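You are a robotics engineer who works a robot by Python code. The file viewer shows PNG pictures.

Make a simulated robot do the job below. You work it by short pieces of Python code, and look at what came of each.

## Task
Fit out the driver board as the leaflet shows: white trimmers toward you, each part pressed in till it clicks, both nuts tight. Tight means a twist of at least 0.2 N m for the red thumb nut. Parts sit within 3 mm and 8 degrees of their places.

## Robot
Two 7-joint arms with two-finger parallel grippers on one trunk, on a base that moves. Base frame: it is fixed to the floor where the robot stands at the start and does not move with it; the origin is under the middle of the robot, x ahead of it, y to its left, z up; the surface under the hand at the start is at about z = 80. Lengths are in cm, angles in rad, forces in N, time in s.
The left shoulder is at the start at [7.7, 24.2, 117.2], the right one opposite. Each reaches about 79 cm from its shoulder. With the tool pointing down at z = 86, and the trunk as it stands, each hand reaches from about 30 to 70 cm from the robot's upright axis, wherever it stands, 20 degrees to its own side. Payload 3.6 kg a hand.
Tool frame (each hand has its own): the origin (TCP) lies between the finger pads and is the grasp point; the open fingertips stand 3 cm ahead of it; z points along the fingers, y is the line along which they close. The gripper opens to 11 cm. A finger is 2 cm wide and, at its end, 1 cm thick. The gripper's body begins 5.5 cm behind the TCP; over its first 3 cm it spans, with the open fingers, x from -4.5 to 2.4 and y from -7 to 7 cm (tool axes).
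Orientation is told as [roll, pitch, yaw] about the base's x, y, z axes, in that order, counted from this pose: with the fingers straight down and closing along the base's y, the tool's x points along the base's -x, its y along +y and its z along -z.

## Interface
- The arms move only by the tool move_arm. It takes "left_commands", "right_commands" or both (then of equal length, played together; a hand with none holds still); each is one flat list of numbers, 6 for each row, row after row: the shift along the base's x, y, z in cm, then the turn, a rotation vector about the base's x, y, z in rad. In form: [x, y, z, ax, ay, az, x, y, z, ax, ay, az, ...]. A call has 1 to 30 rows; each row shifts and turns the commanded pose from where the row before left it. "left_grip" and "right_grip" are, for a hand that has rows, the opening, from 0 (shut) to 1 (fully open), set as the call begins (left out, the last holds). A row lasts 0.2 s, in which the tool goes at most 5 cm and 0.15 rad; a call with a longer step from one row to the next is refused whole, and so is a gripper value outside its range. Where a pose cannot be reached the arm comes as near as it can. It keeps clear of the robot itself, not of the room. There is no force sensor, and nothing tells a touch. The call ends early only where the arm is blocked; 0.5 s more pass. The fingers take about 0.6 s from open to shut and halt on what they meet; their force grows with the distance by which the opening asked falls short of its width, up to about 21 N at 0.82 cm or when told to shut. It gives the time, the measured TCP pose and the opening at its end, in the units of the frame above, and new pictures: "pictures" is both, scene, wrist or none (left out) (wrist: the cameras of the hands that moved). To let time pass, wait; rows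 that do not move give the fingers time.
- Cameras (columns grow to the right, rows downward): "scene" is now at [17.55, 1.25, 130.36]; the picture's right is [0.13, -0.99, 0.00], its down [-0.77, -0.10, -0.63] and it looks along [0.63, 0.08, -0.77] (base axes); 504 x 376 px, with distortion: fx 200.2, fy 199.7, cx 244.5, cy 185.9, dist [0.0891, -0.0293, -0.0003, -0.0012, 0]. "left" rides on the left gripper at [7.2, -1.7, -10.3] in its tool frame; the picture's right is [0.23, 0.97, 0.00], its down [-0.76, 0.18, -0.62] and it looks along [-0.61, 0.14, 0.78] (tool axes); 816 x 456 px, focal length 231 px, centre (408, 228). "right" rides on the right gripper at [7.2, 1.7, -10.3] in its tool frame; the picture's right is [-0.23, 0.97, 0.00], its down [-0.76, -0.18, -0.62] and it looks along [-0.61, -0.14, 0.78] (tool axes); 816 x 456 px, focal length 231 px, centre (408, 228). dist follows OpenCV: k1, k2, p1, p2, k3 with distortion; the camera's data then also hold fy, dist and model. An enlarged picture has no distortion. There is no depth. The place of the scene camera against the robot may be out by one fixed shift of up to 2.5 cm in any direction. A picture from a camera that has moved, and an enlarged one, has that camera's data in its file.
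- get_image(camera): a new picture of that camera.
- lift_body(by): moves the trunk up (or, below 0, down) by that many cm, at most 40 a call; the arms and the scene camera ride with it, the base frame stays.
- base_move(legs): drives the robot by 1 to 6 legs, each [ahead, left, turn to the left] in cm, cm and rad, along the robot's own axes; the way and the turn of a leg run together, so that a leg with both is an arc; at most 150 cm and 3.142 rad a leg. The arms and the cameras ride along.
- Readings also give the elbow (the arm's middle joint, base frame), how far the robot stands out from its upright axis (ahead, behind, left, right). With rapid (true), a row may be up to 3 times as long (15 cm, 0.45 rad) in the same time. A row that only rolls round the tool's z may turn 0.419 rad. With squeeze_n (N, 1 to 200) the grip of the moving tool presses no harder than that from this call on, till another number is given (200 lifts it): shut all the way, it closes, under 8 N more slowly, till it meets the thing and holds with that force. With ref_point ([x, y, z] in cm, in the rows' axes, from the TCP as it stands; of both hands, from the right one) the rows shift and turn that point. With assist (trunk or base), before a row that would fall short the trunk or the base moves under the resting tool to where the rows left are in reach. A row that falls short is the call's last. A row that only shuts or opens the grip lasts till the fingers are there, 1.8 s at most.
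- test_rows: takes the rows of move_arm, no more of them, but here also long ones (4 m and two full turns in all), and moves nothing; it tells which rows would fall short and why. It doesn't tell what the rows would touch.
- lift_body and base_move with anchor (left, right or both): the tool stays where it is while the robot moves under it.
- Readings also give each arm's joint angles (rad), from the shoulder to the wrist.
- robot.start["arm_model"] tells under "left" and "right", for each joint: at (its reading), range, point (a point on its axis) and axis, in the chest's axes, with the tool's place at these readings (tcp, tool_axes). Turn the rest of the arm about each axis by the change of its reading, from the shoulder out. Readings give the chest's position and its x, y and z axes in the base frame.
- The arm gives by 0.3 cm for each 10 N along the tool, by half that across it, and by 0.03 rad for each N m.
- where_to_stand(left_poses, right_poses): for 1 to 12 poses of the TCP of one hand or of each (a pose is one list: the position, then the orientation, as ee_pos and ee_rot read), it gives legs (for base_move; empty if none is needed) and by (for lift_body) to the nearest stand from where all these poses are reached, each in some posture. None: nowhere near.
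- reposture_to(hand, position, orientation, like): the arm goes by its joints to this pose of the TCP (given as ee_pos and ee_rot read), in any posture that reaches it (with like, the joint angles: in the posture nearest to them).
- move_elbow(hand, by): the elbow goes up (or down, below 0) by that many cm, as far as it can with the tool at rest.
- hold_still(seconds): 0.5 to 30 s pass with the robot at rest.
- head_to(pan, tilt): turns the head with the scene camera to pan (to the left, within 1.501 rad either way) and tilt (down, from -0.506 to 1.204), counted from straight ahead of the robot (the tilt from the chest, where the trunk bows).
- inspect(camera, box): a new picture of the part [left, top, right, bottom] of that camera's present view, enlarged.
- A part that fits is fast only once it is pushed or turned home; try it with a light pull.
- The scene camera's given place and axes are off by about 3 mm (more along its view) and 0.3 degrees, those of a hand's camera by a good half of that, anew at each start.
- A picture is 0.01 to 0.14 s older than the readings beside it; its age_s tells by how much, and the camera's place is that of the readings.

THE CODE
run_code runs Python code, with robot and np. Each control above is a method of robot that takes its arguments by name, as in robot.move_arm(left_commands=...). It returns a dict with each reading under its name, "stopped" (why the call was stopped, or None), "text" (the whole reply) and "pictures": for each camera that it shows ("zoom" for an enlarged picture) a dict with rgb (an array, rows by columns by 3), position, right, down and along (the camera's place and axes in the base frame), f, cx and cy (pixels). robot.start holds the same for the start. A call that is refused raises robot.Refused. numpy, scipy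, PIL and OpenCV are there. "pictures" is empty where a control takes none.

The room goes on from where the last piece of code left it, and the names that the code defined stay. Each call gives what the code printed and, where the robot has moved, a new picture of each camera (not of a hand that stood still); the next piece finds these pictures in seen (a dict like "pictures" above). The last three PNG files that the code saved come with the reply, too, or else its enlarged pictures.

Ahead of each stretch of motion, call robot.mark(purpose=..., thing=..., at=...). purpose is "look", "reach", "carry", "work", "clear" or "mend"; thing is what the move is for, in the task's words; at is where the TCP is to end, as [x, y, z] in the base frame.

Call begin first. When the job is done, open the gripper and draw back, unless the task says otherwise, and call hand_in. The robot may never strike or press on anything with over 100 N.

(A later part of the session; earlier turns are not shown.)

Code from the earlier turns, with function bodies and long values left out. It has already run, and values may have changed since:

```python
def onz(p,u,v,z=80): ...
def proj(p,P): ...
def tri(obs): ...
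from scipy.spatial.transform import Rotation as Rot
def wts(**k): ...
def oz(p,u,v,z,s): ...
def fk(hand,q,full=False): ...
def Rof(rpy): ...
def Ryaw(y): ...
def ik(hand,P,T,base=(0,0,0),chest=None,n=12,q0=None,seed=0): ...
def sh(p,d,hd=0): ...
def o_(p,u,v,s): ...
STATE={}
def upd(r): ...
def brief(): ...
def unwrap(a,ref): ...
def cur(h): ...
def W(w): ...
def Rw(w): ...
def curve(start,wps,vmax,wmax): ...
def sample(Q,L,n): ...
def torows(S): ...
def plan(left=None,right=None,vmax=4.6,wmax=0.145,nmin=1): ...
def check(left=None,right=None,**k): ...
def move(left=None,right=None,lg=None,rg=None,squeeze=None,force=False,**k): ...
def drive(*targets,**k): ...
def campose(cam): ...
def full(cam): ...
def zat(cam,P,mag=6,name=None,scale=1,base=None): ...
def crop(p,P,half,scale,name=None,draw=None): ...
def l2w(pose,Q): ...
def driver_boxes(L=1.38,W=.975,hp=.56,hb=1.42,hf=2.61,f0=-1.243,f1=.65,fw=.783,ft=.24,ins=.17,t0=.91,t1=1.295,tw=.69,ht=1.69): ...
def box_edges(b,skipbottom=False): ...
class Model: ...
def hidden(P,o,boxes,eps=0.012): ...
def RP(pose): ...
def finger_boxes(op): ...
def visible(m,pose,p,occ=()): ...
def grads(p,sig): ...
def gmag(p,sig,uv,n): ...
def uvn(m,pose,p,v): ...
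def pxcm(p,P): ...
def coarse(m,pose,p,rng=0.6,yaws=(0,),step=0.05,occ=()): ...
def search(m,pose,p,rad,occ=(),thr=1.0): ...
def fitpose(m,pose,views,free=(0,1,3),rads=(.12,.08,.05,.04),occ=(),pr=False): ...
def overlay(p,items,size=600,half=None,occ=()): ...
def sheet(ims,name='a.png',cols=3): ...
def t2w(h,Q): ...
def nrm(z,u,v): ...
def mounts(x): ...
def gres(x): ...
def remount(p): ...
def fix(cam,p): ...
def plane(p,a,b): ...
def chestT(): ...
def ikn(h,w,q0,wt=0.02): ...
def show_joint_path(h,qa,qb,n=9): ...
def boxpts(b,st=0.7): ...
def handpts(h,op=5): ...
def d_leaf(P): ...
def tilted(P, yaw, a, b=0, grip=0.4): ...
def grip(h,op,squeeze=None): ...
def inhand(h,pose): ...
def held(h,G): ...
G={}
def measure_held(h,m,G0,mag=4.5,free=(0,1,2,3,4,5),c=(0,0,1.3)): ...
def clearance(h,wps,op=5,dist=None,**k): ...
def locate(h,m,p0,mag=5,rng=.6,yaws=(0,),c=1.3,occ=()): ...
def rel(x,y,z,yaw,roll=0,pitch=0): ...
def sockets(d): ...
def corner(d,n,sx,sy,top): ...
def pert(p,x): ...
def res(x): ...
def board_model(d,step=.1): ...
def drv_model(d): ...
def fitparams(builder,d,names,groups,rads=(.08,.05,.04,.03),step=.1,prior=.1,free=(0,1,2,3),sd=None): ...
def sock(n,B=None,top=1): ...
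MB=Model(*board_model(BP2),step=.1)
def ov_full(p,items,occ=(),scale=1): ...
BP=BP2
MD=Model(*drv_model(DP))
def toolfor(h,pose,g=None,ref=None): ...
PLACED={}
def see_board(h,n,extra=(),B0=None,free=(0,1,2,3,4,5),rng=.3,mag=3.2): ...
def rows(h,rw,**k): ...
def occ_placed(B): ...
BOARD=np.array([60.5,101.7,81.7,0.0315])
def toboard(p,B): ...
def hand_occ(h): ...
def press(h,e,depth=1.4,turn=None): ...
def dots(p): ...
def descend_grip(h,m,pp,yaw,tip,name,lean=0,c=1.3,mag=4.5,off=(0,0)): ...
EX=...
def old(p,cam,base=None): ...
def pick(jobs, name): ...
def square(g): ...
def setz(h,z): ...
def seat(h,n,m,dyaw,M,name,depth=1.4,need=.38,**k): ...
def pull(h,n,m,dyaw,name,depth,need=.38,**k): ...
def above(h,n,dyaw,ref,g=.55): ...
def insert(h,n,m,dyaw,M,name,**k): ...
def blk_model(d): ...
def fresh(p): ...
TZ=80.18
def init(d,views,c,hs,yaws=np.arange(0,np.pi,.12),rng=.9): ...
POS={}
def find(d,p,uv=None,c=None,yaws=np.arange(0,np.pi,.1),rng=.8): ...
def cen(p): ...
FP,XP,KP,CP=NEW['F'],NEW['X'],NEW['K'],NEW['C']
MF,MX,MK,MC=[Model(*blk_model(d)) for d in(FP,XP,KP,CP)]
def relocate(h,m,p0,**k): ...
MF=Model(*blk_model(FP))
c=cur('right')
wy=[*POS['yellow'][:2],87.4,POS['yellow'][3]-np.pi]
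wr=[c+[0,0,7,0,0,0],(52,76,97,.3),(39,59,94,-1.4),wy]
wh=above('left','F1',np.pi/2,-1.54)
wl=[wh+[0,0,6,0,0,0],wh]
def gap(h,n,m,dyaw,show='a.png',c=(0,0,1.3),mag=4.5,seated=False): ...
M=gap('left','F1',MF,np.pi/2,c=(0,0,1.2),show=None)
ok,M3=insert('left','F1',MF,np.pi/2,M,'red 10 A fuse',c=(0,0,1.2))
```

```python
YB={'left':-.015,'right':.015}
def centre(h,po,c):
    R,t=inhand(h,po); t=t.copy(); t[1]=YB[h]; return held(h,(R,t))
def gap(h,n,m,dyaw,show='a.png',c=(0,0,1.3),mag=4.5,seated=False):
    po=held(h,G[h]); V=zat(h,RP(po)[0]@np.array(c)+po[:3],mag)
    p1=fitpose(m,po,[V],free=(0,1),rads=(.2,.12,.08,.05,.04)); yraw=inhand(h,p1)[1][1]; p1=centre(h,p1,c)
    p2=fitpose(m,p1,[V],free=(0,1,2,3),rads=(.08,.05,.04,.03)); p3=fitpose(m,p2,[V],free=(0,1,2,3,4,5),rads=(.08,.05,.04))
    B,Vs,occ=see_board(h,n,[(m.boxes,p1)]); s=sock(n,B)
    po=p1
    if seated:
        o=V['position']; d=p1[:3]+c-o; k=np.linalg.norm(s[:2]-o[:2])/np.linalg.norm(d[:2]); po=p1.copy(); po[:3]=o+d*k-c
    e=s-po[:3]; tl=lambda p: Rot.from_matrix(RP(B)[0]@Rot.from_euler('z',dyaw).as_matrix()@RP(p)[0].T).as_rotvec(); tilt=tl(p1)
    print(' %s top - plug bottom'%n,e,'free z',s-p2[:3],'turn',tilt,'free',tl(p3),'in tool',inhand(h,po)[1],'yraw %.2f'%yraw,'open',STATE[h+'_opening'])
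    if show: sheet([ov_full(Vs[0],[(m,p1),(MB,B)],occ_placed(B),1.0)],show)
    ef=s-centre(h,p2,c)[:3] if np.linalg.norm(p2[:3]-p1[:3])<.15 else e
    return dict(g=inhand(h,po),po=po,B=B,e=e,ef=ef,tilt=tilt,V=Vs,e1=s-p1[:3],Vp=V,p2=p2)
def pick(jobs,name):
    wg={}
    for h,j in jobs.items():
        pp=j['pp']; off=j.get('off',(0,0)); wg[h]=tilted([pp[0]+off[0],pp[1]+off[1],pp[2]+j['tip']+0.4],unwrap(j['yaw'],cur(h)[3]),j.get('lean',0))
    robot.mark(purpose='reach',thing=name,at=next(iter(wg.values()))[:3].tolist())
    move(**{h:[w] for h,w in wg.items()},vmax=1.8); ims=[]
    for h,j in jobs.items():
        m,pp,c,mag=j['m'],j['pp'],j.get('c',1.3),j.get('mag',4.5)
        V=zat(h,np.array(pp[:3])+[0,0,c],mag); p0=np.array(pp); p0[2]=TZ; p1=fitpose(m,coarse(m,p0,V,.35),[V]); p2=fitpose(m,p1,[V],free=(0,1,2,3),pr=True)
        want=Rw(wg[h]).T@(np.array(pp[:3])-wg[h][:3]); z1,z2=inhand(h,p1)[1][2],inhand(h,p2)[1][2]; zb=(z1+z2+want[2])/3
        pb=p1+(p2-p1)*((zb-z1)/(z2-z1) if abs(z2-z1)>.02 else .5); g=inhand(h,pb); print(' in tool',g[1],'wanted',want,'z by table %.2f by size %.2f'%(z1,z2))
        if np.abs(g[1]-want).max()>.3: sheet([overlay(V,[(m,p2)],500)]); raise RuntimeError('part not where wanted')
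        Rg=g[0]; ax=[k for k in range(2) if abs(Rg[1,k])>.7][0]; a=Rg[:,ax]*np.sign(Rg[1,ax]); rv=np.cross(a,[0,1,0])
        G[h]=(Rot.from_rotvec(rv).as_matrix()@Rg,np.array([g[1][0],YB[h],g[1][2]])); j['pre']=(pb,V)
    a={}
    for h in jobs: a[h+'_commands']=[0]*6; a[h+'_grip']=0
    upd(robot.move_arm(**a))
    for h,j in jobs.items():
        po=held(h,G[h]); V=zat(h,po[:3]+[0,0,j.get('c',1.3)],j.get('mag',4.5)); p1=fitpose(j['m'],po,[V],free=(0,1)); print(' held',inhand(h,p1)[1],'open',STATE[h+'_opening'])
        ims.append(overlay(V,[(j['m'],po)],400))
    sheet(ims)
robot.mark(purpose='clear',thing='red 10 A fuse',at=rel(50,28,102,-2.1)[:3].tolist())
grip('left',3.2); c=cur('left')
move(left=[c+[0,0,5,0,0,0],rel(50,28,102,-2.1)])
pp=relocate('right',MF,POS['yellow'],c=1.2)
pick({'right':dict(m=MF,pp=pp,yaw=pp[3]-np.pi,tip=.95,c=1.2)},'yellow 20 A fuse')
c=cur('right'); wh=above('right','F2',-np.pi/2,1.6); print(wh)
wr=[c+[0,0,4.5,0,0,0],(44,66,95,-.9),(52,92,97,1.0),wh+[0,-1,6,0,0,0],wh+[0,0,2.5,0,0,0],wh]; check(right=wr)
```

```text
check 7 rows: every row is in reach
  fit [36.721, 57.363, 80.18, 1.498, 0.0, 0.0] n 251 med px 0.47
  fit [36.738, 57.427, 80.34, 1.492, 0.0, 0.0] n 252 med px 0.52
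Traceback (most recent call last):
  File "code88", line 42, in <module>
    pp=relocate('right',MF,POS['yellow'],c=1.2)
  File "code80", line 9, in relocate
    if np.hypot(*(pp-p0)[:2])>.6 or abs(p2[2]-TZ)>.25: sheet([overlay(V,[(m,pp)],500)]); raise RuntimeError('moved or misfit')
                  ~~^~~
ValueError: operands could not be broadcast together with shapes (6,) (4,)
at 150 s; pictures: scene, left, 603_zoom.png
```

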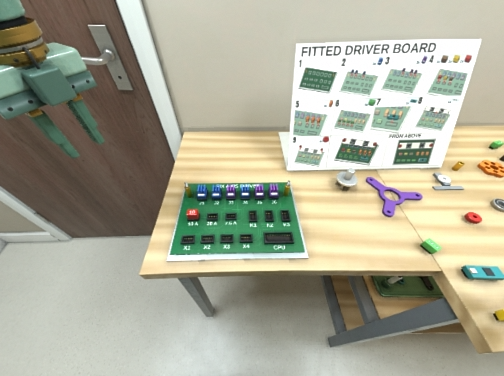

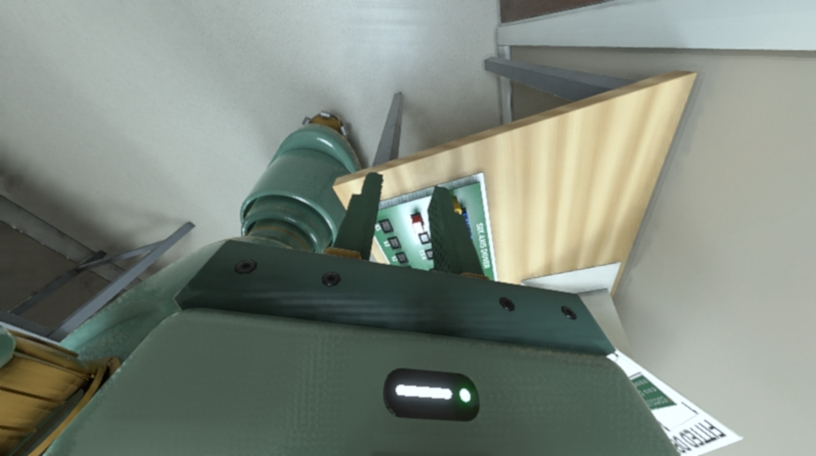

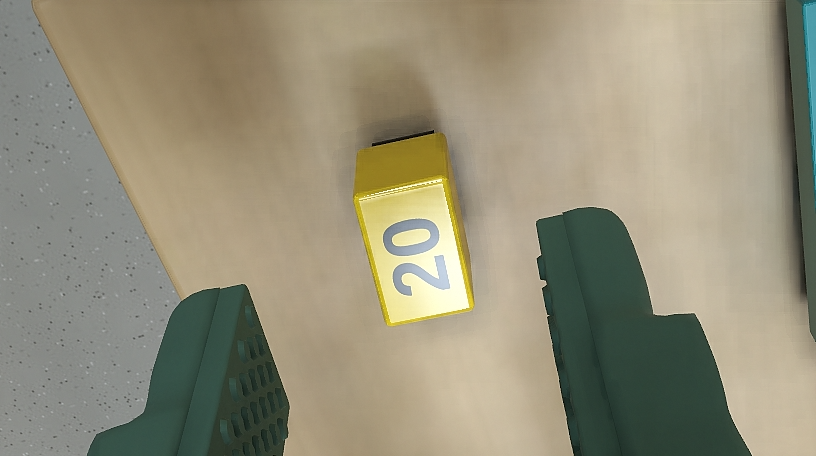

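```python
def relocate(h,m,p0,**k):
    p0=W(p0); p0[2]=TZ
    V,p1,p2=locate(h,m,p0,**k); pp=p1*.6+p2*.4
    if np.hypot(*(pp-p0)[:2])>.6 or abs(p2[2]-TZ)>.3: sheet([overlay(V,[(m,pp)],500)]); raise RuntimeError('moved or misfit')
    return pp
pp=relocate('right',MF,POS['yellow'],c=1.2)
pick({'right':dict(m=MF,pp=pp,yaw=pp[3]-np.pi,tip=.95,c=1.2)},'yellow 20 A fuse')
c=cur('right'); wh=above('right','F2',-np.pi/2,1.6); print(wh)
wr=[c+[0,0,4.5,0,0,0],(44,66,95,-.9),(52,92,97,1.0),wh+[0,-1,6,0,0,0],wh+[0,0,2.5,0,0,0],wh]; check(right=wr)
```

```text
fit [36.721, 57.362, 80.18, 1.498, 0.0, 0.0] n 250 med px 0.48
  fit [36.738, 57.425, 80.335, 1.493, 0.0, 0.0] n 252 med px 0.49
check 2 rows: every row is in reach
  fit [36.714, 57.38, 80.232, 1.491, 0.0, 0.0] n 252 med px 0.52
 in tool [-0.023 -0.097  3.886] wanted [0.   0.   3.95] z by table 3.88 by size 3.83
 held [-0.043  0.016  3.886] open 1.31
[ 53.987 107.238  86.705   1.602  -0.     -0.001]
check 27 rows: every row is in reach
at 151 s; pictures: scene, right, a.png
```

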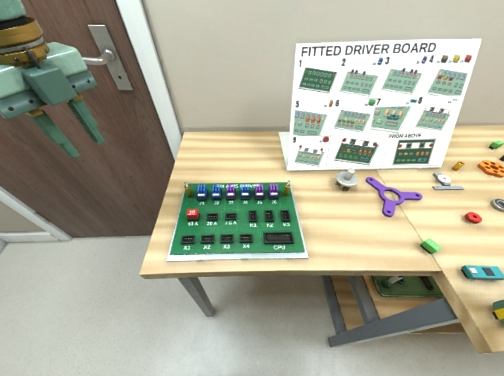

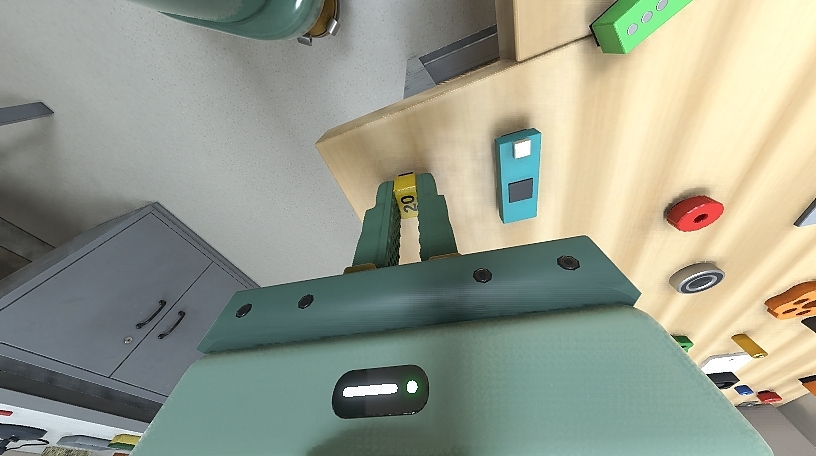

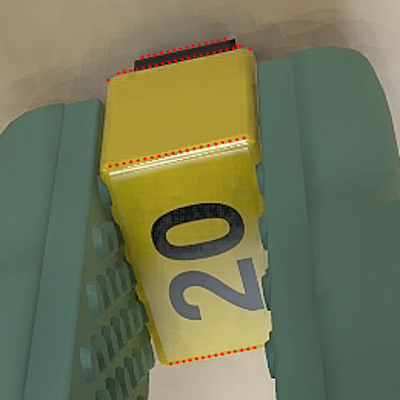

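```python
EX['nut'].append(zat('right',[55.7,49.2,81],6))
robot.mark(purpose='carry',thing='yellow 20 A fuse to its socket',at=wh[:3].tolist())
move(right=wr); brief()
M=gap('right','F2',MF,-np.pi/2,c=(0,0,1.2))
```

```text
check 27 rows: every row is in reach
t 157.2 base [6.76, 97.56, 0.011] chest [16.37, 97.86, 108.1] pitch 0.263 out [56.1, 31.9, 55.0, 30.0]
  left [56.55, 126.05, 101.95] [-0.009, -0.005, -2.084] open 3.19 q [2.021, 0.951, -1.375, 1.827, 2.695, -2.407, -0.257] elb [37.52, 146.06, 112.07]
  right [54.11, 107.26, 86.66] [0.007, -0.004, 1.601] open 1.31 q [1.522, -0.099, -1.26, 1.438, 2.08, -2.342, 0.716] elb [47.74, 79.93, 98.81]
  fit [60.556, 101.639, 81.623, 0.034, -0.002, 0.001] n 2056 med px 0.53
 F2 top - plug bottom [-0.053 -0.131 -0.583] free z [-0.038 -0.104 -0.634] turn [-0.004 -0.006  0.004] free [ 0.001 -0.009 -0.002] in tool [-0.043  0.015  3.886] yraw 0.02 open 1.31
at 157 s; pictures: scene, right, a.png
```

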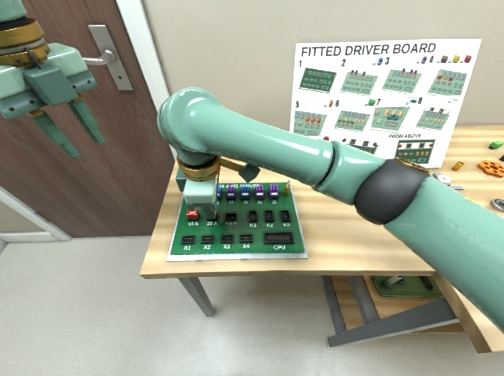

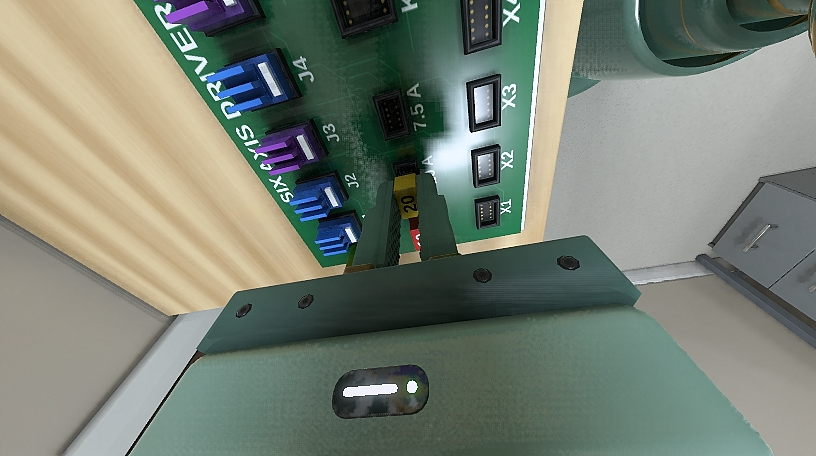

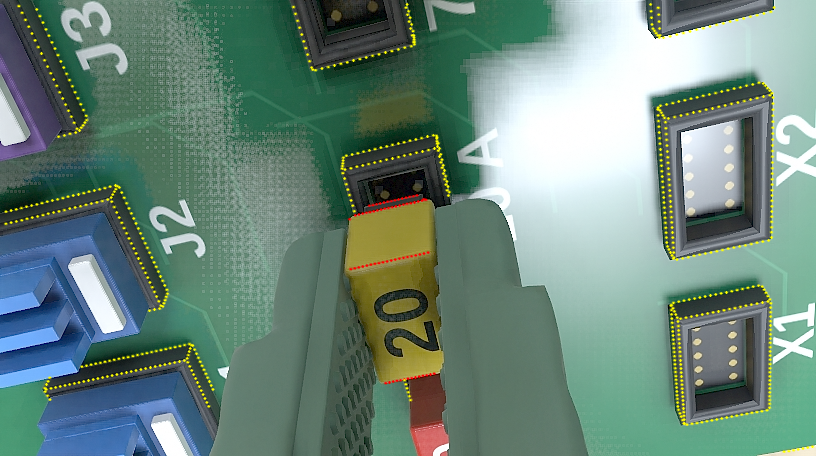

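```python
ok,M3=insert('right','F2',MF,-np.pi/2,M,'yellow 20 A fuse',c=(0,0,1.2)); print(ok)
```

```text
fit [60.53, 101.66, 81.701, 0.033, 0.001, 0.002] n 1950 med px 0.58
 F2 top - plug bottom [ 0.039 -0.008  0.508] free z [0.052 0.038 0.429] turn [-0.006  0.005  0.006] free [-0.009  0.018 -0.002] in tool [-0.092  0.005  3.961] yraw 0.01 open 1.31
 pressed: depth 0.51 hand depth 0.43
  fit [60.528, 101.665, 81.721, 0.038, 0.002, 0.006] n 1965 med px 0.53
 F2 top - plug bottom [ 0.026 -0.005  0.507] free z [0.044 0.046 0.42 ] turn [-0.001  0.001  0.008] free [-0.002 -0.027 -0.015] in tool [-0.092  0.005  3.961] yraw -0.02 open 1.31
 pulled: depth 0.51 hand depth 0.43
True
at 160 s; pictures: scene, right, a.png
```

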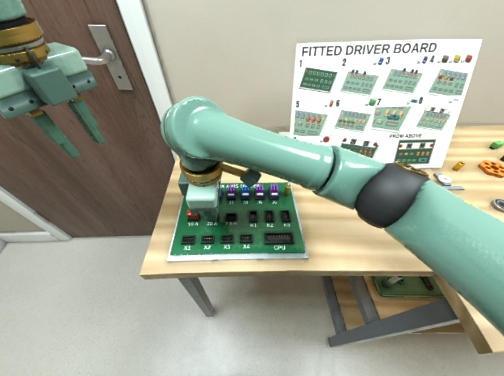

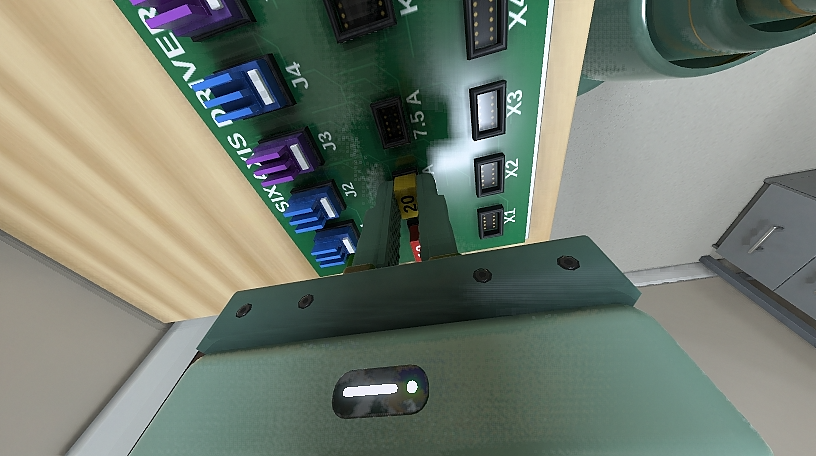

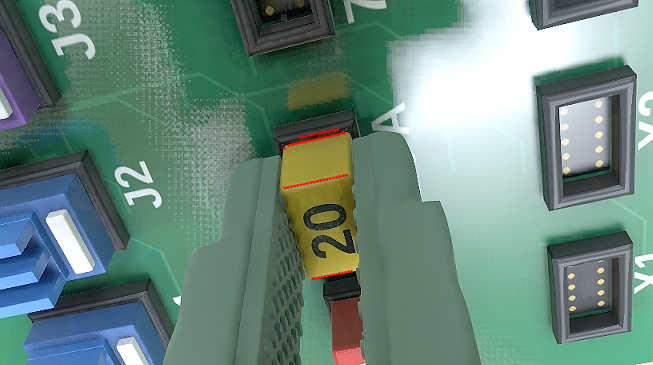

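```python
robot.mark(purpose='clear',thing='yellow 20 A fuse',at=(cur('right')[:3]+[0,0,5]).tolist())
grip('right',3.0); c=cur('right')
wr=[c+[0,0,5,0,0,0],(52,92,100,.9),rel(41,-31,103,-.8)]; cl=cur('left'); wl=[cl+[0,-4,.3,-.05,0,0],rel(46,-3,103,-2.47)]
robot.mark(purpose='reach',thing='brown 7.5 A fuse',at=wl[-1][:3].tolist())
move(left=wl,right=wr,rg=4.2); brief()
assert STATE['right_elbow'][2]>104 and STATE['left_elbow'][2]>104
robot.mark(purpose='reach',thing='brown 7.5 A fuse',at=[53,1,103])
drive((7,4,0)); brief()
V=zat('left',POS['brown'][:3]+[0,0,1.2],6); pp=fitpose(MF,coarse(MF,POS['brown'],V,.9,(-.05,0,.05)),[V],pr=True); POS['brown']=pp
w=[*pp[:2],87.4,pp[3]-np.pi]; check(left=[w]); sheet([overlay(V,[(MF,pp)],300)])
```

```text
check 19 rows: every row is in reach
t 164.9 base [6.76, 97.56, 0.011] chest [16.26, 97.81, 108.11] pitch 0.261 out [52.7, 31.9, 30.9, 59.3]
  left [52.66, 95.13, 102.83] [0.007, 0.001, -2.46] open 3.19 q [2.053, 0.113, -1.368, 1.599, 2.59, -2.231, -0.143] elb [48.1, 122.9, 115.29]
  right [47.92, 67.05, 103.14] [0.0, 0.004, -0.797] open 4.21 q [2.475, 1.213, -1.785, 2.155, 2.761, -2.215, 2.55] elb [29.85, 45.47, 115.34]
t 170.6 base [7.33, 2.58, 0.012] chest [16.58, 3.25, 108.11] pitch 0.261 out [52.7, 31.9, 30.9, 59.2]
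  left [52.96, 0.62, 102.8] [0.006, -0.001, -2.457] open 3.19 q [2.049, 0.113, -1.368, 1.597, 2.588, -2.231, -0.145] elb [48.61, 28.54, 114.83]
  right [48.28, -27.25, 103.15] [-0.002, 0.002, -0.788] open 4.21 q [2.475, 1.213, -1.785, 2.157, 2.761, -2.215, 2.548] elb [30.32, -48.93, 115.41]
  fit [51.845, -4.994, 80.18, 0.681, 0.0, 0.0] n 238 med px 0.56
check 5 rows: every row is in reach
at 171 s; pictures: scene, right, left, a.png
```

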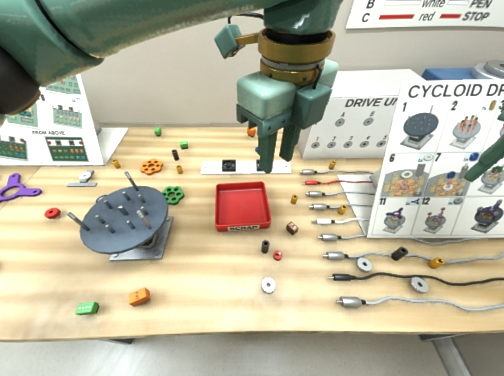

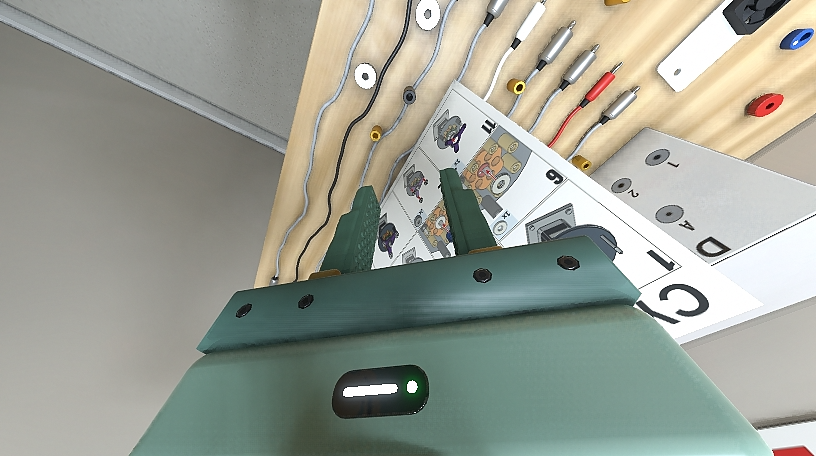

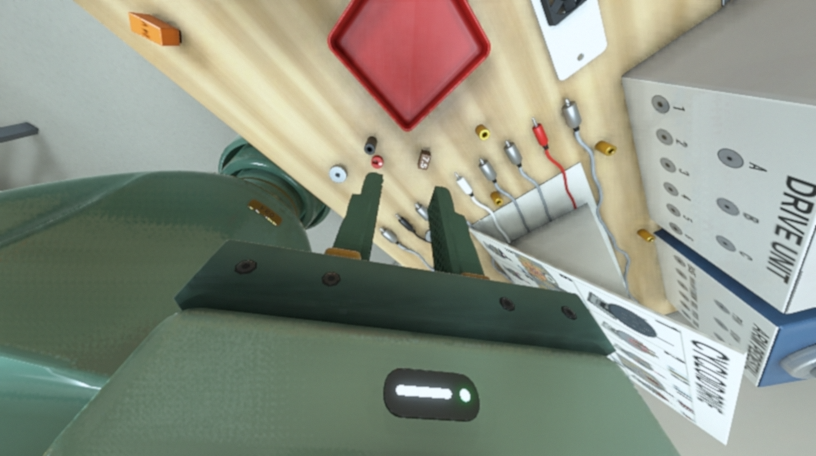

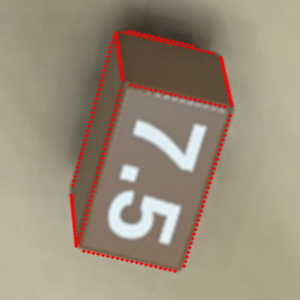

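```python
def predict(h,wps,q=None):
    S=plan(**{h:wps},vmax=2,wmax=.1)[h]; q=np.array(STATE[h+'_joint angles'] if q is None else q); Cc,c=chestT(); E=[]
    for w in S:
        q,e=ikn(h,w,q); pts=fk(h,q,True)[2]@Cc.T+c; E.append((pts[1],pts[3],pts[5]))
    return np.array(E),q
PINS=np.array([[47.1,32.6,94.3],[47.6,22.3,94.3],[56.4,27.75,94.3]])
def armclear(E,P=PINS):
    t=np.linspace(0,1,25)[None,:,None]; A_=np.concatenate([E[:,0,None]+(E[:,1]-E[:,0])[:,None]*t,E[:,1,None]+(E[:,2]-E[:,1])[:,None]*t],1).reshape(-1,3)
    return np.linalg.norm(A_[:,None]-P[None],axis=2).min()
wg=[*pp[:2],84.1,w[3]]
E,q=predict('left',[w,wg]); print(E[-1,1],q,armclear(E))
```

```text
[ 48.556  23.708 101.038] [ 1.609 -0.039 -1.478  1.551  2.033 -2.048 -0.218] 6.914302385172807
at 171 s; pictures: none, as the robot has not moved
```

```python
robot.mark(purpose='reach',thing='brown 7.5 A fuse',at=w[:3])
upd(robot.move_elbow(hand='left',by=8)); brief()
E,q=predict('left',[w,wg]); print(E[-1,1],q,armclear(E))
if armclear(E)>11:
    move(left=[w],vmax=3.5); brief()
```

```text
t 171.7 base [7.33, 2.61, 0.011] chest [16.61, 3.28, 108.13] pitch 0.261 out [52.8, 31.9, 31.0, 59.2]
  left [53.01, 0.64, 102.77] [0.006, -0.003, -2.457] open 3.19 q [2.334, 0.124, -1.702, 1.597, 2.628, -1.806, -0.482] elb [45.72, 28.67, 122.39]
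  right [48.32, -27.22, 103.12] [-0.002, 0.002, -0.788] open 4.21 q [2.487, 1.211, -1.801, 2.157, 2.758, -2.206, 2.541] elb [30.33, -48.87, 114.94]
[ 48.924  22.635 111.29 ] [ 1.977 -0.078 -1.869  1.551  2.168 -1.505 -0.454] 16.29885941687712
check 6 rows: every row is in reach
t 173.3 base [7.33, 2.61, 0.011] chest [16.64, 3.3, 107.95] pitch 0.263 out [51.4, 31.9, 30.0, 59.3]
  left [51.76, -4.88, 87.42] [0.0, 0.002, -2.455] open 3.19 q [2.051, -0.066, -1.831, 1.571, 2.248, -1.55, -0.436] elb [48.49, 23.06, 113.46]
  right [48.28, -27.24, 103.15] [-0.002, 0.002, -0.788] open 4.21 q [2.494, 1.211, -1.801, 2.155, 2.765, -2.211, 2.546] elb [30.63, -48.93, 115.43]
at 173 s; pictures: scene, left
```

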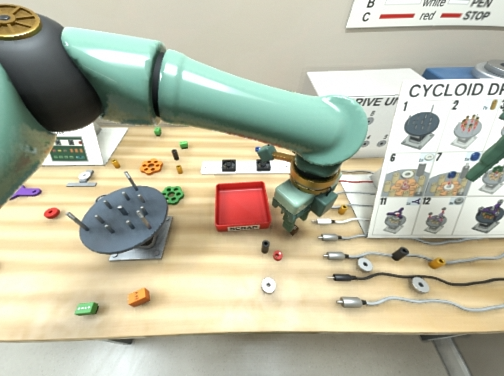

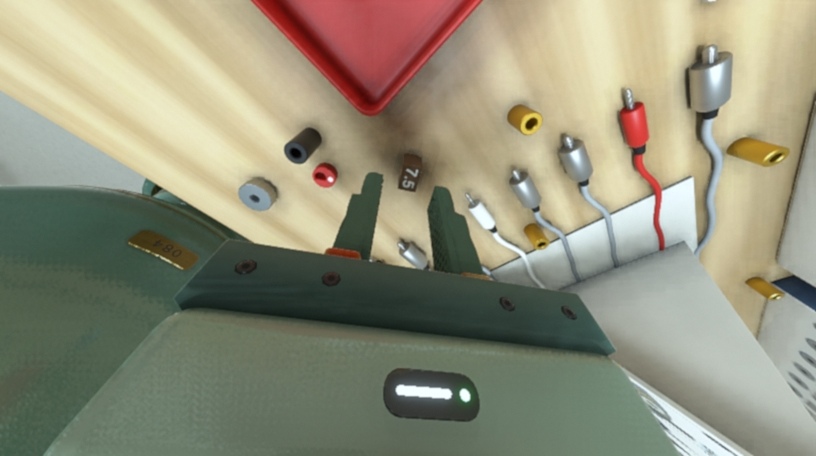

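```python
pp=relocate('left',MF,POS['brown'],c=1.2)
pick({'left':dict(m=MF,pp=pp,yaw=pp[3]-np.pi,tip=.95,c=1.2)},'brown 7.5 A fuse')
c=cur('left'); wl=[c+[0,0,5,0,0,0],(53,3,100,-2.1),rel(48,11,103,-1.54)]
robot.mark(purpose='carry',thing='brown 7.5 A fuse',at=wl[-1][:3].tolist())
move(left=wl)
robot.mark(purpose='reach',thing='orange relay at the back',at=[62,5,103])
drive((14,23,.3)); brief()
```

```text
fit [52.046, -4.898, 80.18, 0.675, 0.0, 0.0] n 245 med px 0.32
  fit [52.053, -4.889, 80.205, 0.675, 0.0, 0.0] n 246 med px 0.32
check 2 rows: every row is in reach
  fit [51.997, -4.952, 80.14, 0.671, 0.0, 0.0] n 250 med px 0.43
 in tool [ 0.029 -0.061  3.93 ] wanted [0.   0.   3.95] z by table 3.90 by size 3.94
 held [ 0.074 -0.043  3.93 ] open 1.29
check 10 rows: every row is in reach
t 179.1 base [13.93, 23.55, 0.304] chest [22.83, 26.15, 108.0] pitch 0.262 out [53.9, 32.1, 42.2, 59.4]
  left [56.92, 47.55, 103.0] [0.006, 0.002, -1.238] open 1.29 q [2.536, 0.454, -1.988, 1.798, 2.667, -1.663, 0.117] elb [36.15, 68.0, 125.79]
  right [61.97, 5.85, 103.09] [0.0, 0.004, -0.501] open 4.21 q [2.492, 1.211, -1.801, 2.155, 2.763, -2.21, 2.545] elb [50.7, -19.69, 115.29]
at 179 s; pictures: scene, right, left, a.png
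```

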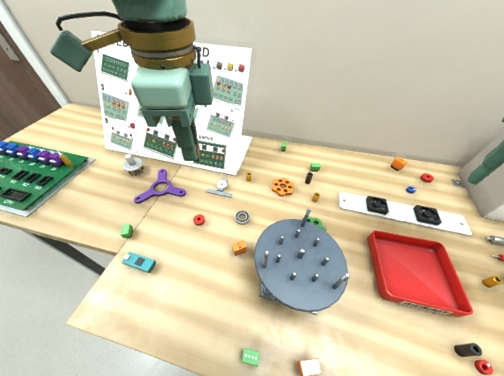

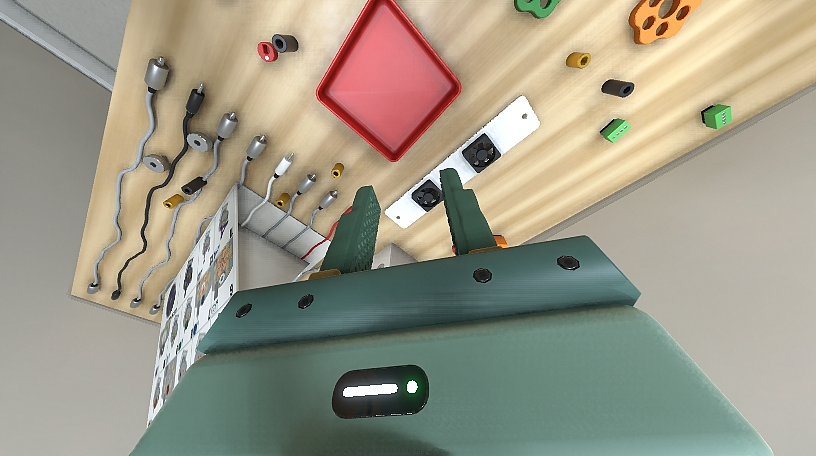

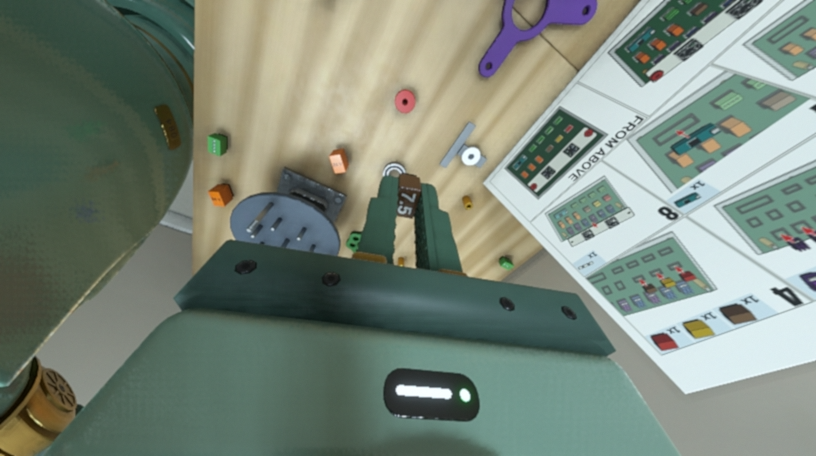

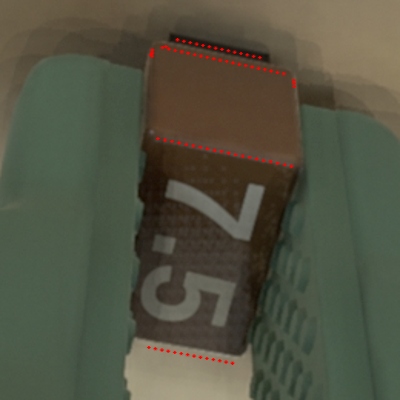

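```python
Fs=full('scene'); V=zat('scene',POS['O3'][:3]+[0,0,1.4],6,base=Fs); pp=fitpose(MK,coarse(MK,POS['O3'],V,.9,(-.05,0,.05)),[V],pr=True)
EX['bar']=[zat('right',[71.5,11,81],4),zat('scene',[71.5,5,81],3,base=Fs)]
lean=np.radians(-8); pp=POS['O3']
wh=tilted([pp[0],pp[1],84.9],pp[3]-np.pi/2,lean); wg=tilted([pp[0],pp[1],81.6],pp[3]-np.pi/2,lean)
wr=[(80,4.5,97,-.7,0,-.08),wh]
clearance('right',wr+[wg],op=4.2); E,q=predict('right',wr+[wg]); print(E[-1,1],armclear(E,np.array([[65,-20.5,106.5],[75,-13,97]])))
robot.mark(purpose='reach',thing='orange relay at the back',at=wh[:3].tolist())
move(right=wr,vmax=3.8); brief()
V,p1,p2=locate('right',MK,pp,c=1.4)
KP,ps=fitparams(blk_model,KP,['L','W','hb','ins'],[(p1,[V]),(np.r_[51.657,38.206,TZ,2.275],[EX['O2'][0]]),(POS['O1'],EX['O1']),(POS['O3'],[EX['O3'][0]])],rads=(.08,.05,.04),step=.06,free=(0,1,3))
MK=Model(*blk_model(KP)); pp=ps[0]; fitpose(MK,pp,[V],free=(0,1,2,3),pr=True)
sheet([overlay(V,[(MK,pp)],400)])
```

```text
fit [88.016, 3.508, 80.18, 0.813, 0.0, 0.0] n 223 med px 0.49
clear hand 31.5 arm 35.8 wall 2.2 ik 0.00 elbow z 106.8 q [ 1.82  0.75 -1.73  1.04  2.02 -1.68  1.87]
[ 61.143  -7.394 106.812] 12.056794452464079
check 10 rows: every row is in reach
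t 181.6 base [13.93, 23.52, 0.304] chest [22.77, 26.2, 108.05] pitch 0.262 out [71.1, 32.1, 42.3, 50.2]
  left [57.02, 47.69, 103.02] [0.006, 0.0, -1.238] open 1.29 q [2.536, 0.454, -1.988, 1.798, 2.667, -1.663, 0.117] elb [36.15, 68.0, 125.79]
  right [88.42, 4.17, 87.52] [-0.003, -0.141, -0.754] open 4.21 q [1.878, 0.764, -1.707, 1.059, 2.058, -1.768, 1.908] elb [61.09, -7.4, 108.45]
  fit [88.712, 3.951, 80.18, 0.803, 0.0, 0.0] n 333 med px 0.49
  fit [88.697, 3.972, 80.226, 0.803, 0.0, 0.0] n 333 med px 0.43
med px 0.53 n 1177 {'L': 1.274, 'W': 0.767, 'hb': 2.935, 'ins': 0.169}
   [88.709  3.956 80.18   0.804  0.     0.   ]
   [51.652 38.21  80.18   2.272  0.     0.   ]
   [38.286 23.141 80.18   1.986  0.     0.   ]
   [88.782  3.772 80.18   0.811  0.     0.   ]
  fit [88.703, 3.964, 80.199, 0.804, 0.0, 0.0] n 333 med px 0.41
at 182 s; pictures: scene, right, a.png
```

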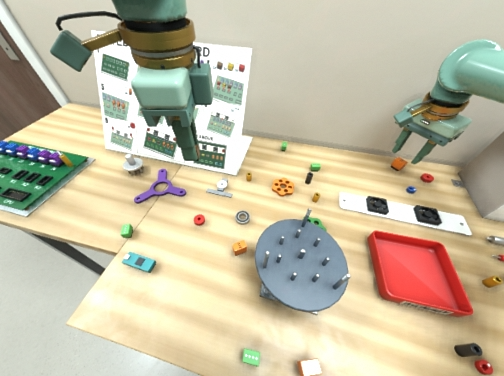

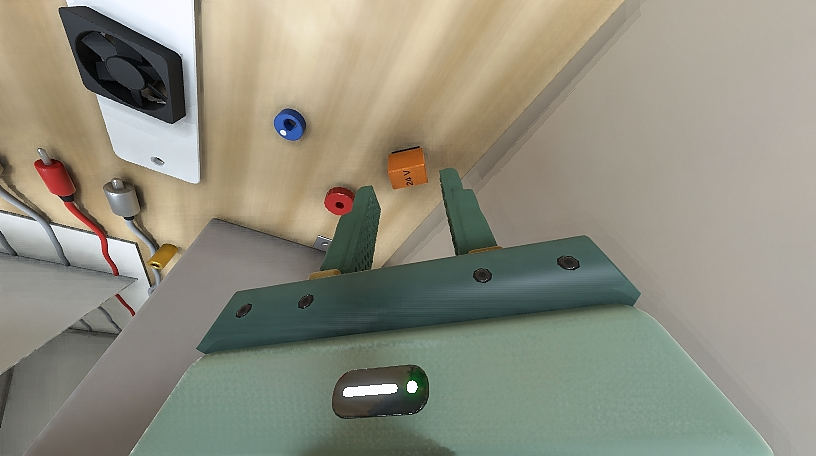

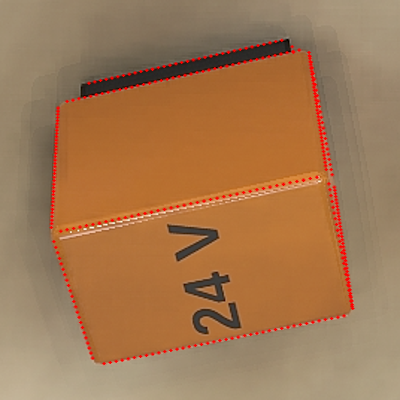

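```python
Fr=full('right'); POS['N2']=onz(Fr,339.5,205,81.2); print(POS['N2']); EX['nut2']=[zat('right',POS['N2'],6,base=Fr)]; EX['bar'].append(zat('right',onz(Fr,150,130,80.5),3,base=Fr))
pick({'right':dict(m=MK,pp=pp,yaw=pp[3]-np.pi/2,tip=1.1,c=1.4,lean=lean)},'orange relay')
c=cur('right'); wr=[c+[-.3,0,4.5,0,0,0],(80,9,97,.2,0,lean),rel(48,-16,103,1.6,0,lean)]
clearance('right',wr,op=2.6); E,q=predict('right',wr); print(E[-1,1],armclear(E,np.array([[65,-20.5,106.5],[75,-13,97]])),armclear(E))
robot.mark(purpose='carry',thing='orange relay',at=wr[-1][:3].tolist())
move(right=wr); brief()
assert STATE['right_elbow'][2]>104
robot.mark(purpose='carry',thing='brown fuse and orange relay',at=[55,109,103])
drive((8,36,0),(7,98,0)); brief()
```

```text
[86.028 -2.707 81.2  ]
check 2 rows: every row is in reach
  fit [88.783, 4.114, 80.099, 0.799, 0.0, 0.0] n 334 med px 0.48
 in tool [0.328 0.006 4.037] wanted [ 0.209 -0.     4.085] z by table 3.97 by size 4.06
 held [ 0.294 -0.005  4.042] open 2.5
clear hand 25.8 arm 32.6 wall 2.1 ik 0.00 elbow z 106.6 q [ 1.98  0.73 -1.29  1.88  2.63 -2.2   0.4 ]
[ 60.986  -6.748 112.003] 11.280990598855576 26.358781833168724
check 21 rows: every row is in reach
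t 187.8 base [13.93, 23.52, 0.304] chest [22.82, 26.3, 107.98] pitch 0.261 out [53.9, 32.1, 42.3, 50.0]
  left [57.03, 47.7, 103.0] [0.005, 0.0, -1.238] open 1.29 q [2.532, 0.454, -1.988, 1.798, 2.665, -1.662, 0.117] elb [35.87, 67.45, 125.46]
  right [64.38, 22.48, 103.11] [0.003, -0.138, 1.899] open 2.5 q [1.997, 0.737, -1.309, 1.89, 2.637, -2.187, 0.391] elb [60.63, -6.89, 112.38]
t 192.5 base [6.89, 98.76, 0.01] chest [15.86, 99.04, 108.02] pitch 0.261 out [53.9, 31.7, 42.3, 49.9]
  left [54.8, 109.72, 102.9] [0.004, 0.002, -1.528] open 1.29 q [2.532, 0.454, -1.988, 1.798, 2.665, -1.662, 0.117] elb [40.35, 134.68, 125.73]
  right [54.97, 83.6, 102.98] [0.003, -0.137, 1.61] open 2.5 q [1.995, 0.735, -1.309, 1.888, 2.635, -2.185, 0.393] elb [43.1, 56.36, 112.34]
at 192 s; pictures: scene, right, left, a.png
```

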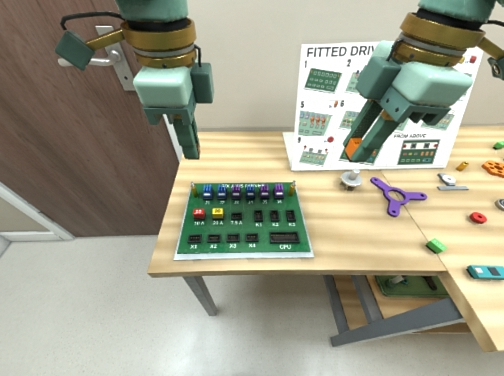

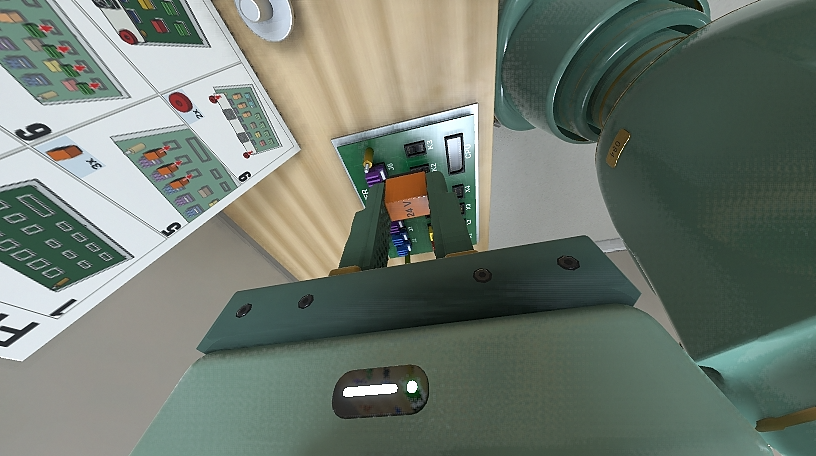

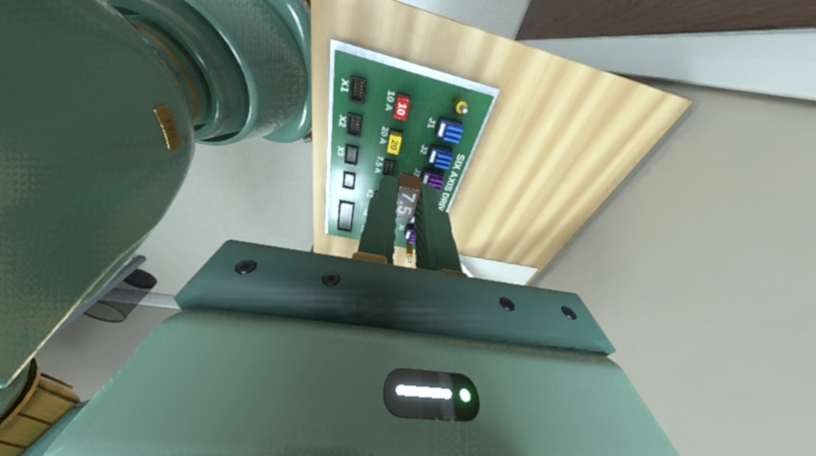

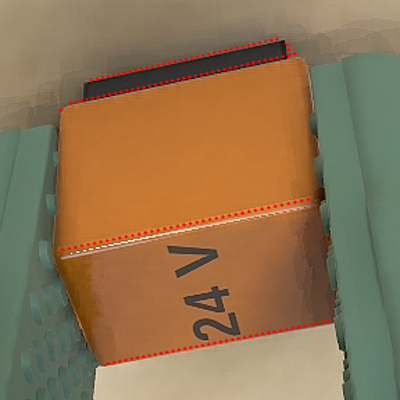

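```python
def place(h,n,m,dyaw,name,path,ref,other=None,c=(0,0,1.2),mag=4.5,vmax=3.8,**k):
    wh=above(h,n,dyaw,ref); assert abs(wh[3]-ref)<.3,wh
    wp={h:[W(p) if len(p)>3 else wh+[*p,0,0,0] for p in path]+[wh]}
    if other: wp.update(other)
    robot.mark(purpose='carry',thing=name+' to '+n,at=wh[:3].tolist())
    move(**wp,vmax=vmax,**k)
    M=gap(h,n,m,dyaw,c=c,mag=mag,show='b.png')
    if np.hypot(*M['e'][:2])>.55 or not -.9<M['e'][2]<-.25 or np.abs(M['tilt']).max()>.05: print('CHECK'); return False,M
    return insert(h,n,m,dyaw,M,name,c=c,mag=mag)
ok,M3=place('left','F3',MF,np.pi/2,'brown 7.5 A fuse',[(0,0,5)],-1.54); print(ok); brief()
```

```text
check 6 rows: every row is in reach
  fit [60.478, 101.626, 81.694, 0.033, 0.003, 0.005] n 2025 med px 0.50
 F3 top - plug bottom [-0.091 -0.163 -0.628] free z [-0.063 -0.227 -0.764] turn [ 0.001  0.005 -0.004] free [-0.003  0.014 -0.01 ] in tool [ 0.097 -0.015  3.93 ] yraw -0.03 open 1.29
  fit [60.672, 101.7, 81.669, 0.031, 0.007, 0.007] n 1508 med px 0.57
 F3 top - plug bottom [0.163 0.046 0.564] free z [ 0.177 -0.007  0.466] turn [ 0.004  0.012 -0.004] free [-0.008  0.015 -0.029] in tool [ 0.107 -0.02   3.894] yraw -0.03 open 1.29
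 pressed: depth 0.56 hand depth 0.60
  fit [60.527, 101.635, 81.569, 0.031, 0.001, 0.005] n 1934 med px 0.60
 F3 top - plug bottom [0.011 0.003 0.455] free z [ 0.025 -0.049  0.352] turn [-0.002  0.008 -0.003] free [-0.012  0.006 -0.027] in tool [ 0.092 -0.016  3.923] yraw -0.03 open 1.29
 pulled: depth 0.45 hand depth 0.46
False
t 196.7 base [6.9, 98.73, 0.01] chest [16.15, 99.07, 107.87] pitch 0.265 out [53.9, 31.7, 35.2, 49.9]
  left [54.13, 102.93, 85.64] [0.003, 0.003, -1.537] open 1.29 q [2.206, 0.229, -2.08, 1.817, 2.211, -1.295, 0.241] elb [47.04, 128.08, 117.35]
  right [54.93, 83.63, 103.09] [0.003, -0.137, 1.61] open 2.5 q [2.007, 0.735, -1.309, 1.89, 2.646, -2.189, 0.398] elb [43.21, 56.37, 112.42]
at 197 s; pictures: scene, left, b.png, a.png
```

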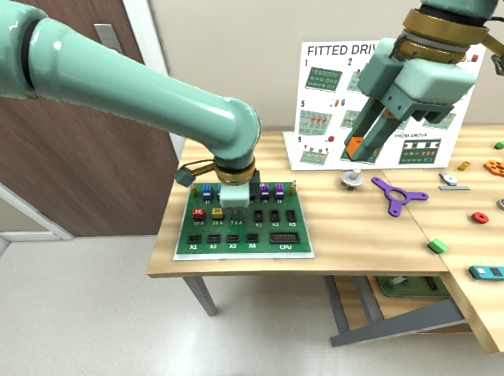

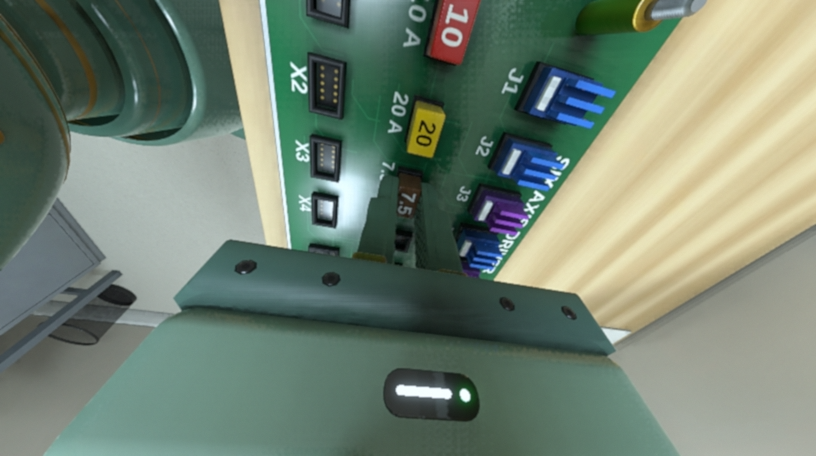

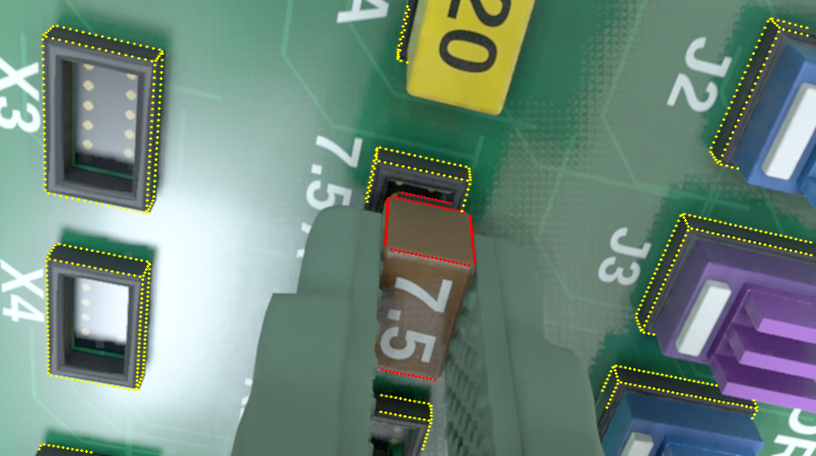

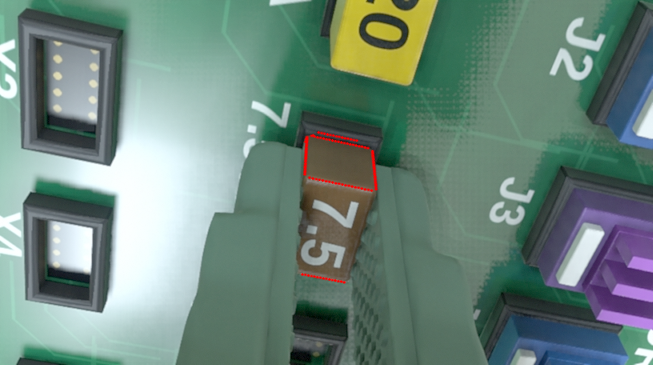

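```python
def score(m,po,Vs,occ):
    s=[]
    for p in Vs:
        v=visible(m,po,p,occ)
        if v.sum(): uv,n=uvn(m,po,p,v); s.append(np.sqrt(gmag(p,1.0,uv,n)))
    return np.concatenate(s).mean()
def see_board(h,n,extra=(),B0=None,free=(0,1,2,3,4,5),rng=.3,mag=3.2):
    B0=W(BOARD if B0 is None else B0); F=full(h); occ=occ_placed(B0)+list(extra)
    V0=zat(h,sock(n,B0),4,base=F); Vs=[V0]
    v=visible(MB,B0,F,occ); Pw=MB.P[v]@RP(B0)[0].T+B0[:3]; uv=proj(F,Pw)
    left=np.ones(len(uv),bool); c0=proj(F,sock(n,B0))[0]; left&=~((np.abs(uv-c0)<[102,57]).all(1))
    hw=np.array([816,456])/mag/2
    for k in range(3):
        if left.sum()<60: break
        cand=np.where(left)[0][::7]; cnt=[((np.abs(uv[left]-uv[i])<hw).all(1)).sum() for i in cand]; i=cand[int(np.argmax(cnt))]
        Vs.append(zat(h,Pw[i],mag,base=F)); left&=~((np.abs(uv-np.clip(uv[i],hw,[816,456]-hw))<hw).all(1))
    order=sorted(Vs,key=lambda p:-visible(MB,B0,p,occ).sum()); best=None
    for B in [B0,coarse(MB,B0,order[0],rng,occ=occ),coarse(MB,B0+[0,0,-.12,0,0,0],order[min(1,len(order)-1)],rng,occ=occ)]:
        B=fitpose(MB,B,Vs,free=(0,1,2,3),rads=(.14,.1,.07),occ=occ); B=fitpose(MB,B,Vs,free=free,rads=(.06,.04,.03),occ=occ)
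        sc=score(MB,B,Vs,occ)
        if best is None or sc>best[0]: best=(sc,B)
    print('  board',best[1],'score %.2f'%best[0])
    return best[1],Vs,occ
Ma=gap('left','F3',MF,np.pi/2,c=(0,0,1.2),show=None,seated=True)
robot.mark(purpose='work',thing='light pull on brown 7.5 A fuse',at=cur('left')[:3].tolist())
rows('left',[[0,0,.15]])
Mb=gap('left','F3',MF,np.pi/2,c=(0,0,1.2),show=None,seated=True)
sheet([np.hstack([Ma['V'][0]['rgb'][100:380,250:550],Mb['V'][0]['rgb'][100:380,250:550]])])
```

```text
board [ 60.535 101.63   81.561   0.03   -0.      0.006] score 2.93
 F3 top - plug bottom [0.02  0.005 0.455] free z [ 0.035 -0.047  0.35 ] turn [-0.003  0.009 -0.004] free [-0.011  0.009 -0.026] in tool [ 0.09  -0.015  3.927] yraw -0.03 open 1.29
  board [ 60.534 101.637  81.554   0.031  -0.      0.007] score 2.99
 F3 top - plug bottom [0.021 0.006 0.45 ] free z [ 0.037 -0.047  0.345] turn [-0.004  0.008 -0.004] free [-0.004  0.01  -0.022] in tool [ 0.091 -0.016  3.926] yraw -0.03 open 1.29
at 197 s; pictures: scene, a.png
```

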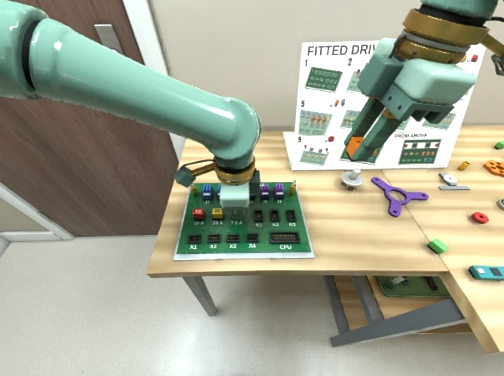

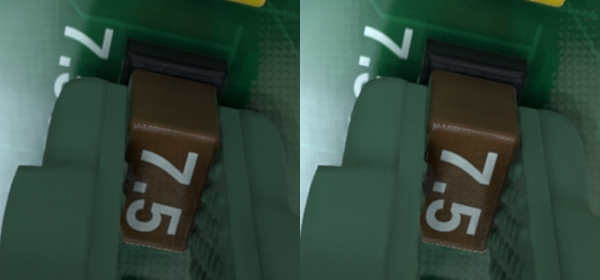

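```python
PLACED['F3']=(MF,np.pi/2)
robot.mark(purpose='clear',thing='brown 7.5 A fuse',at=rel(54,27,102,.2)[:3].tolist())
grip('left',3.2); c=cur('left')
ok,M3=place('right','K1',MK,np.pi,'orange relay',[(0,-7,11),(0,-.5,5),(0,0,2.5)],1.6,other={'left':[c+[0,0,5,0,0,0],(57,116,97,-1.0),rel(54,27,102,-.3)]},c=(0,0,1.4)); print(ok); brief()
```

```text
check 12 rows: every row is in reach
  board [ 60.449 101.567  81.706   0.034  -0.001   0.002] score 3.54
 K1 top - plug bottom [ 0.055 -0.052 -0.506] free z [ 0.044  0.007 -0.589] turn [0.001 0.006 0.002] free [0.005 0.027 0.021] in tool [0.298 0.015 4.042] yraw 0.00 open 2.5
  board [ 60.644 101.543  81.652   0.03   -0.001   0.004] score 3.27
 K1 top - plug bottom [ 0.024 -0.004  0.489] free z [ 0.005 -0.014  0.498] turn [-0.001  0.011 -0.   ] free [-0.    -0.006 -0.014] in tool [0.33  0.024 3.971] yraw -0.00 open 2.5
 pressed: depth 0.49 hand depth 0.55
  board [ 60.634 101.559  81.669   0.032  -0.001   0.003] score 3.30
 K1 top - plug bottom [ 0.021 -0.003  0.485] free z [-0.005 -0.015  0.498] turn [ 0.001  0.005 -0.001] free [ 0.    -0.002 -0.008] in tool [0.331 0.025 3.968] yraw -0.01 open 2.5
 pulled: depth 0.49 hand depth 0.55
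True
t 203.3 base [6.89, 98.74, 0.01] chest [16.11, 99.09, 108.06] pitch 0.262 out [59.6, 31.7, 51.9, 38.2]
  left [60.66, 126.22, 102.07] [-0.001, -0.001, -0.298] open 3.21 q [2.498, 0.771, -2.094, 1.646, 2.606, -1.833, 1.005] elb [37.34, 143.18, 121.25]
  right [54.4, 97.76, 85.75] [-0.002, -0.142, 1.604] open 2.5 q [1.609, 0.356, -1.408, 1.82, 2.018, -1.897, 0.454] elb [47.81, 67.03, 101.69]
at 203 s; pictures: scene, right, left, b.png, a.png
```

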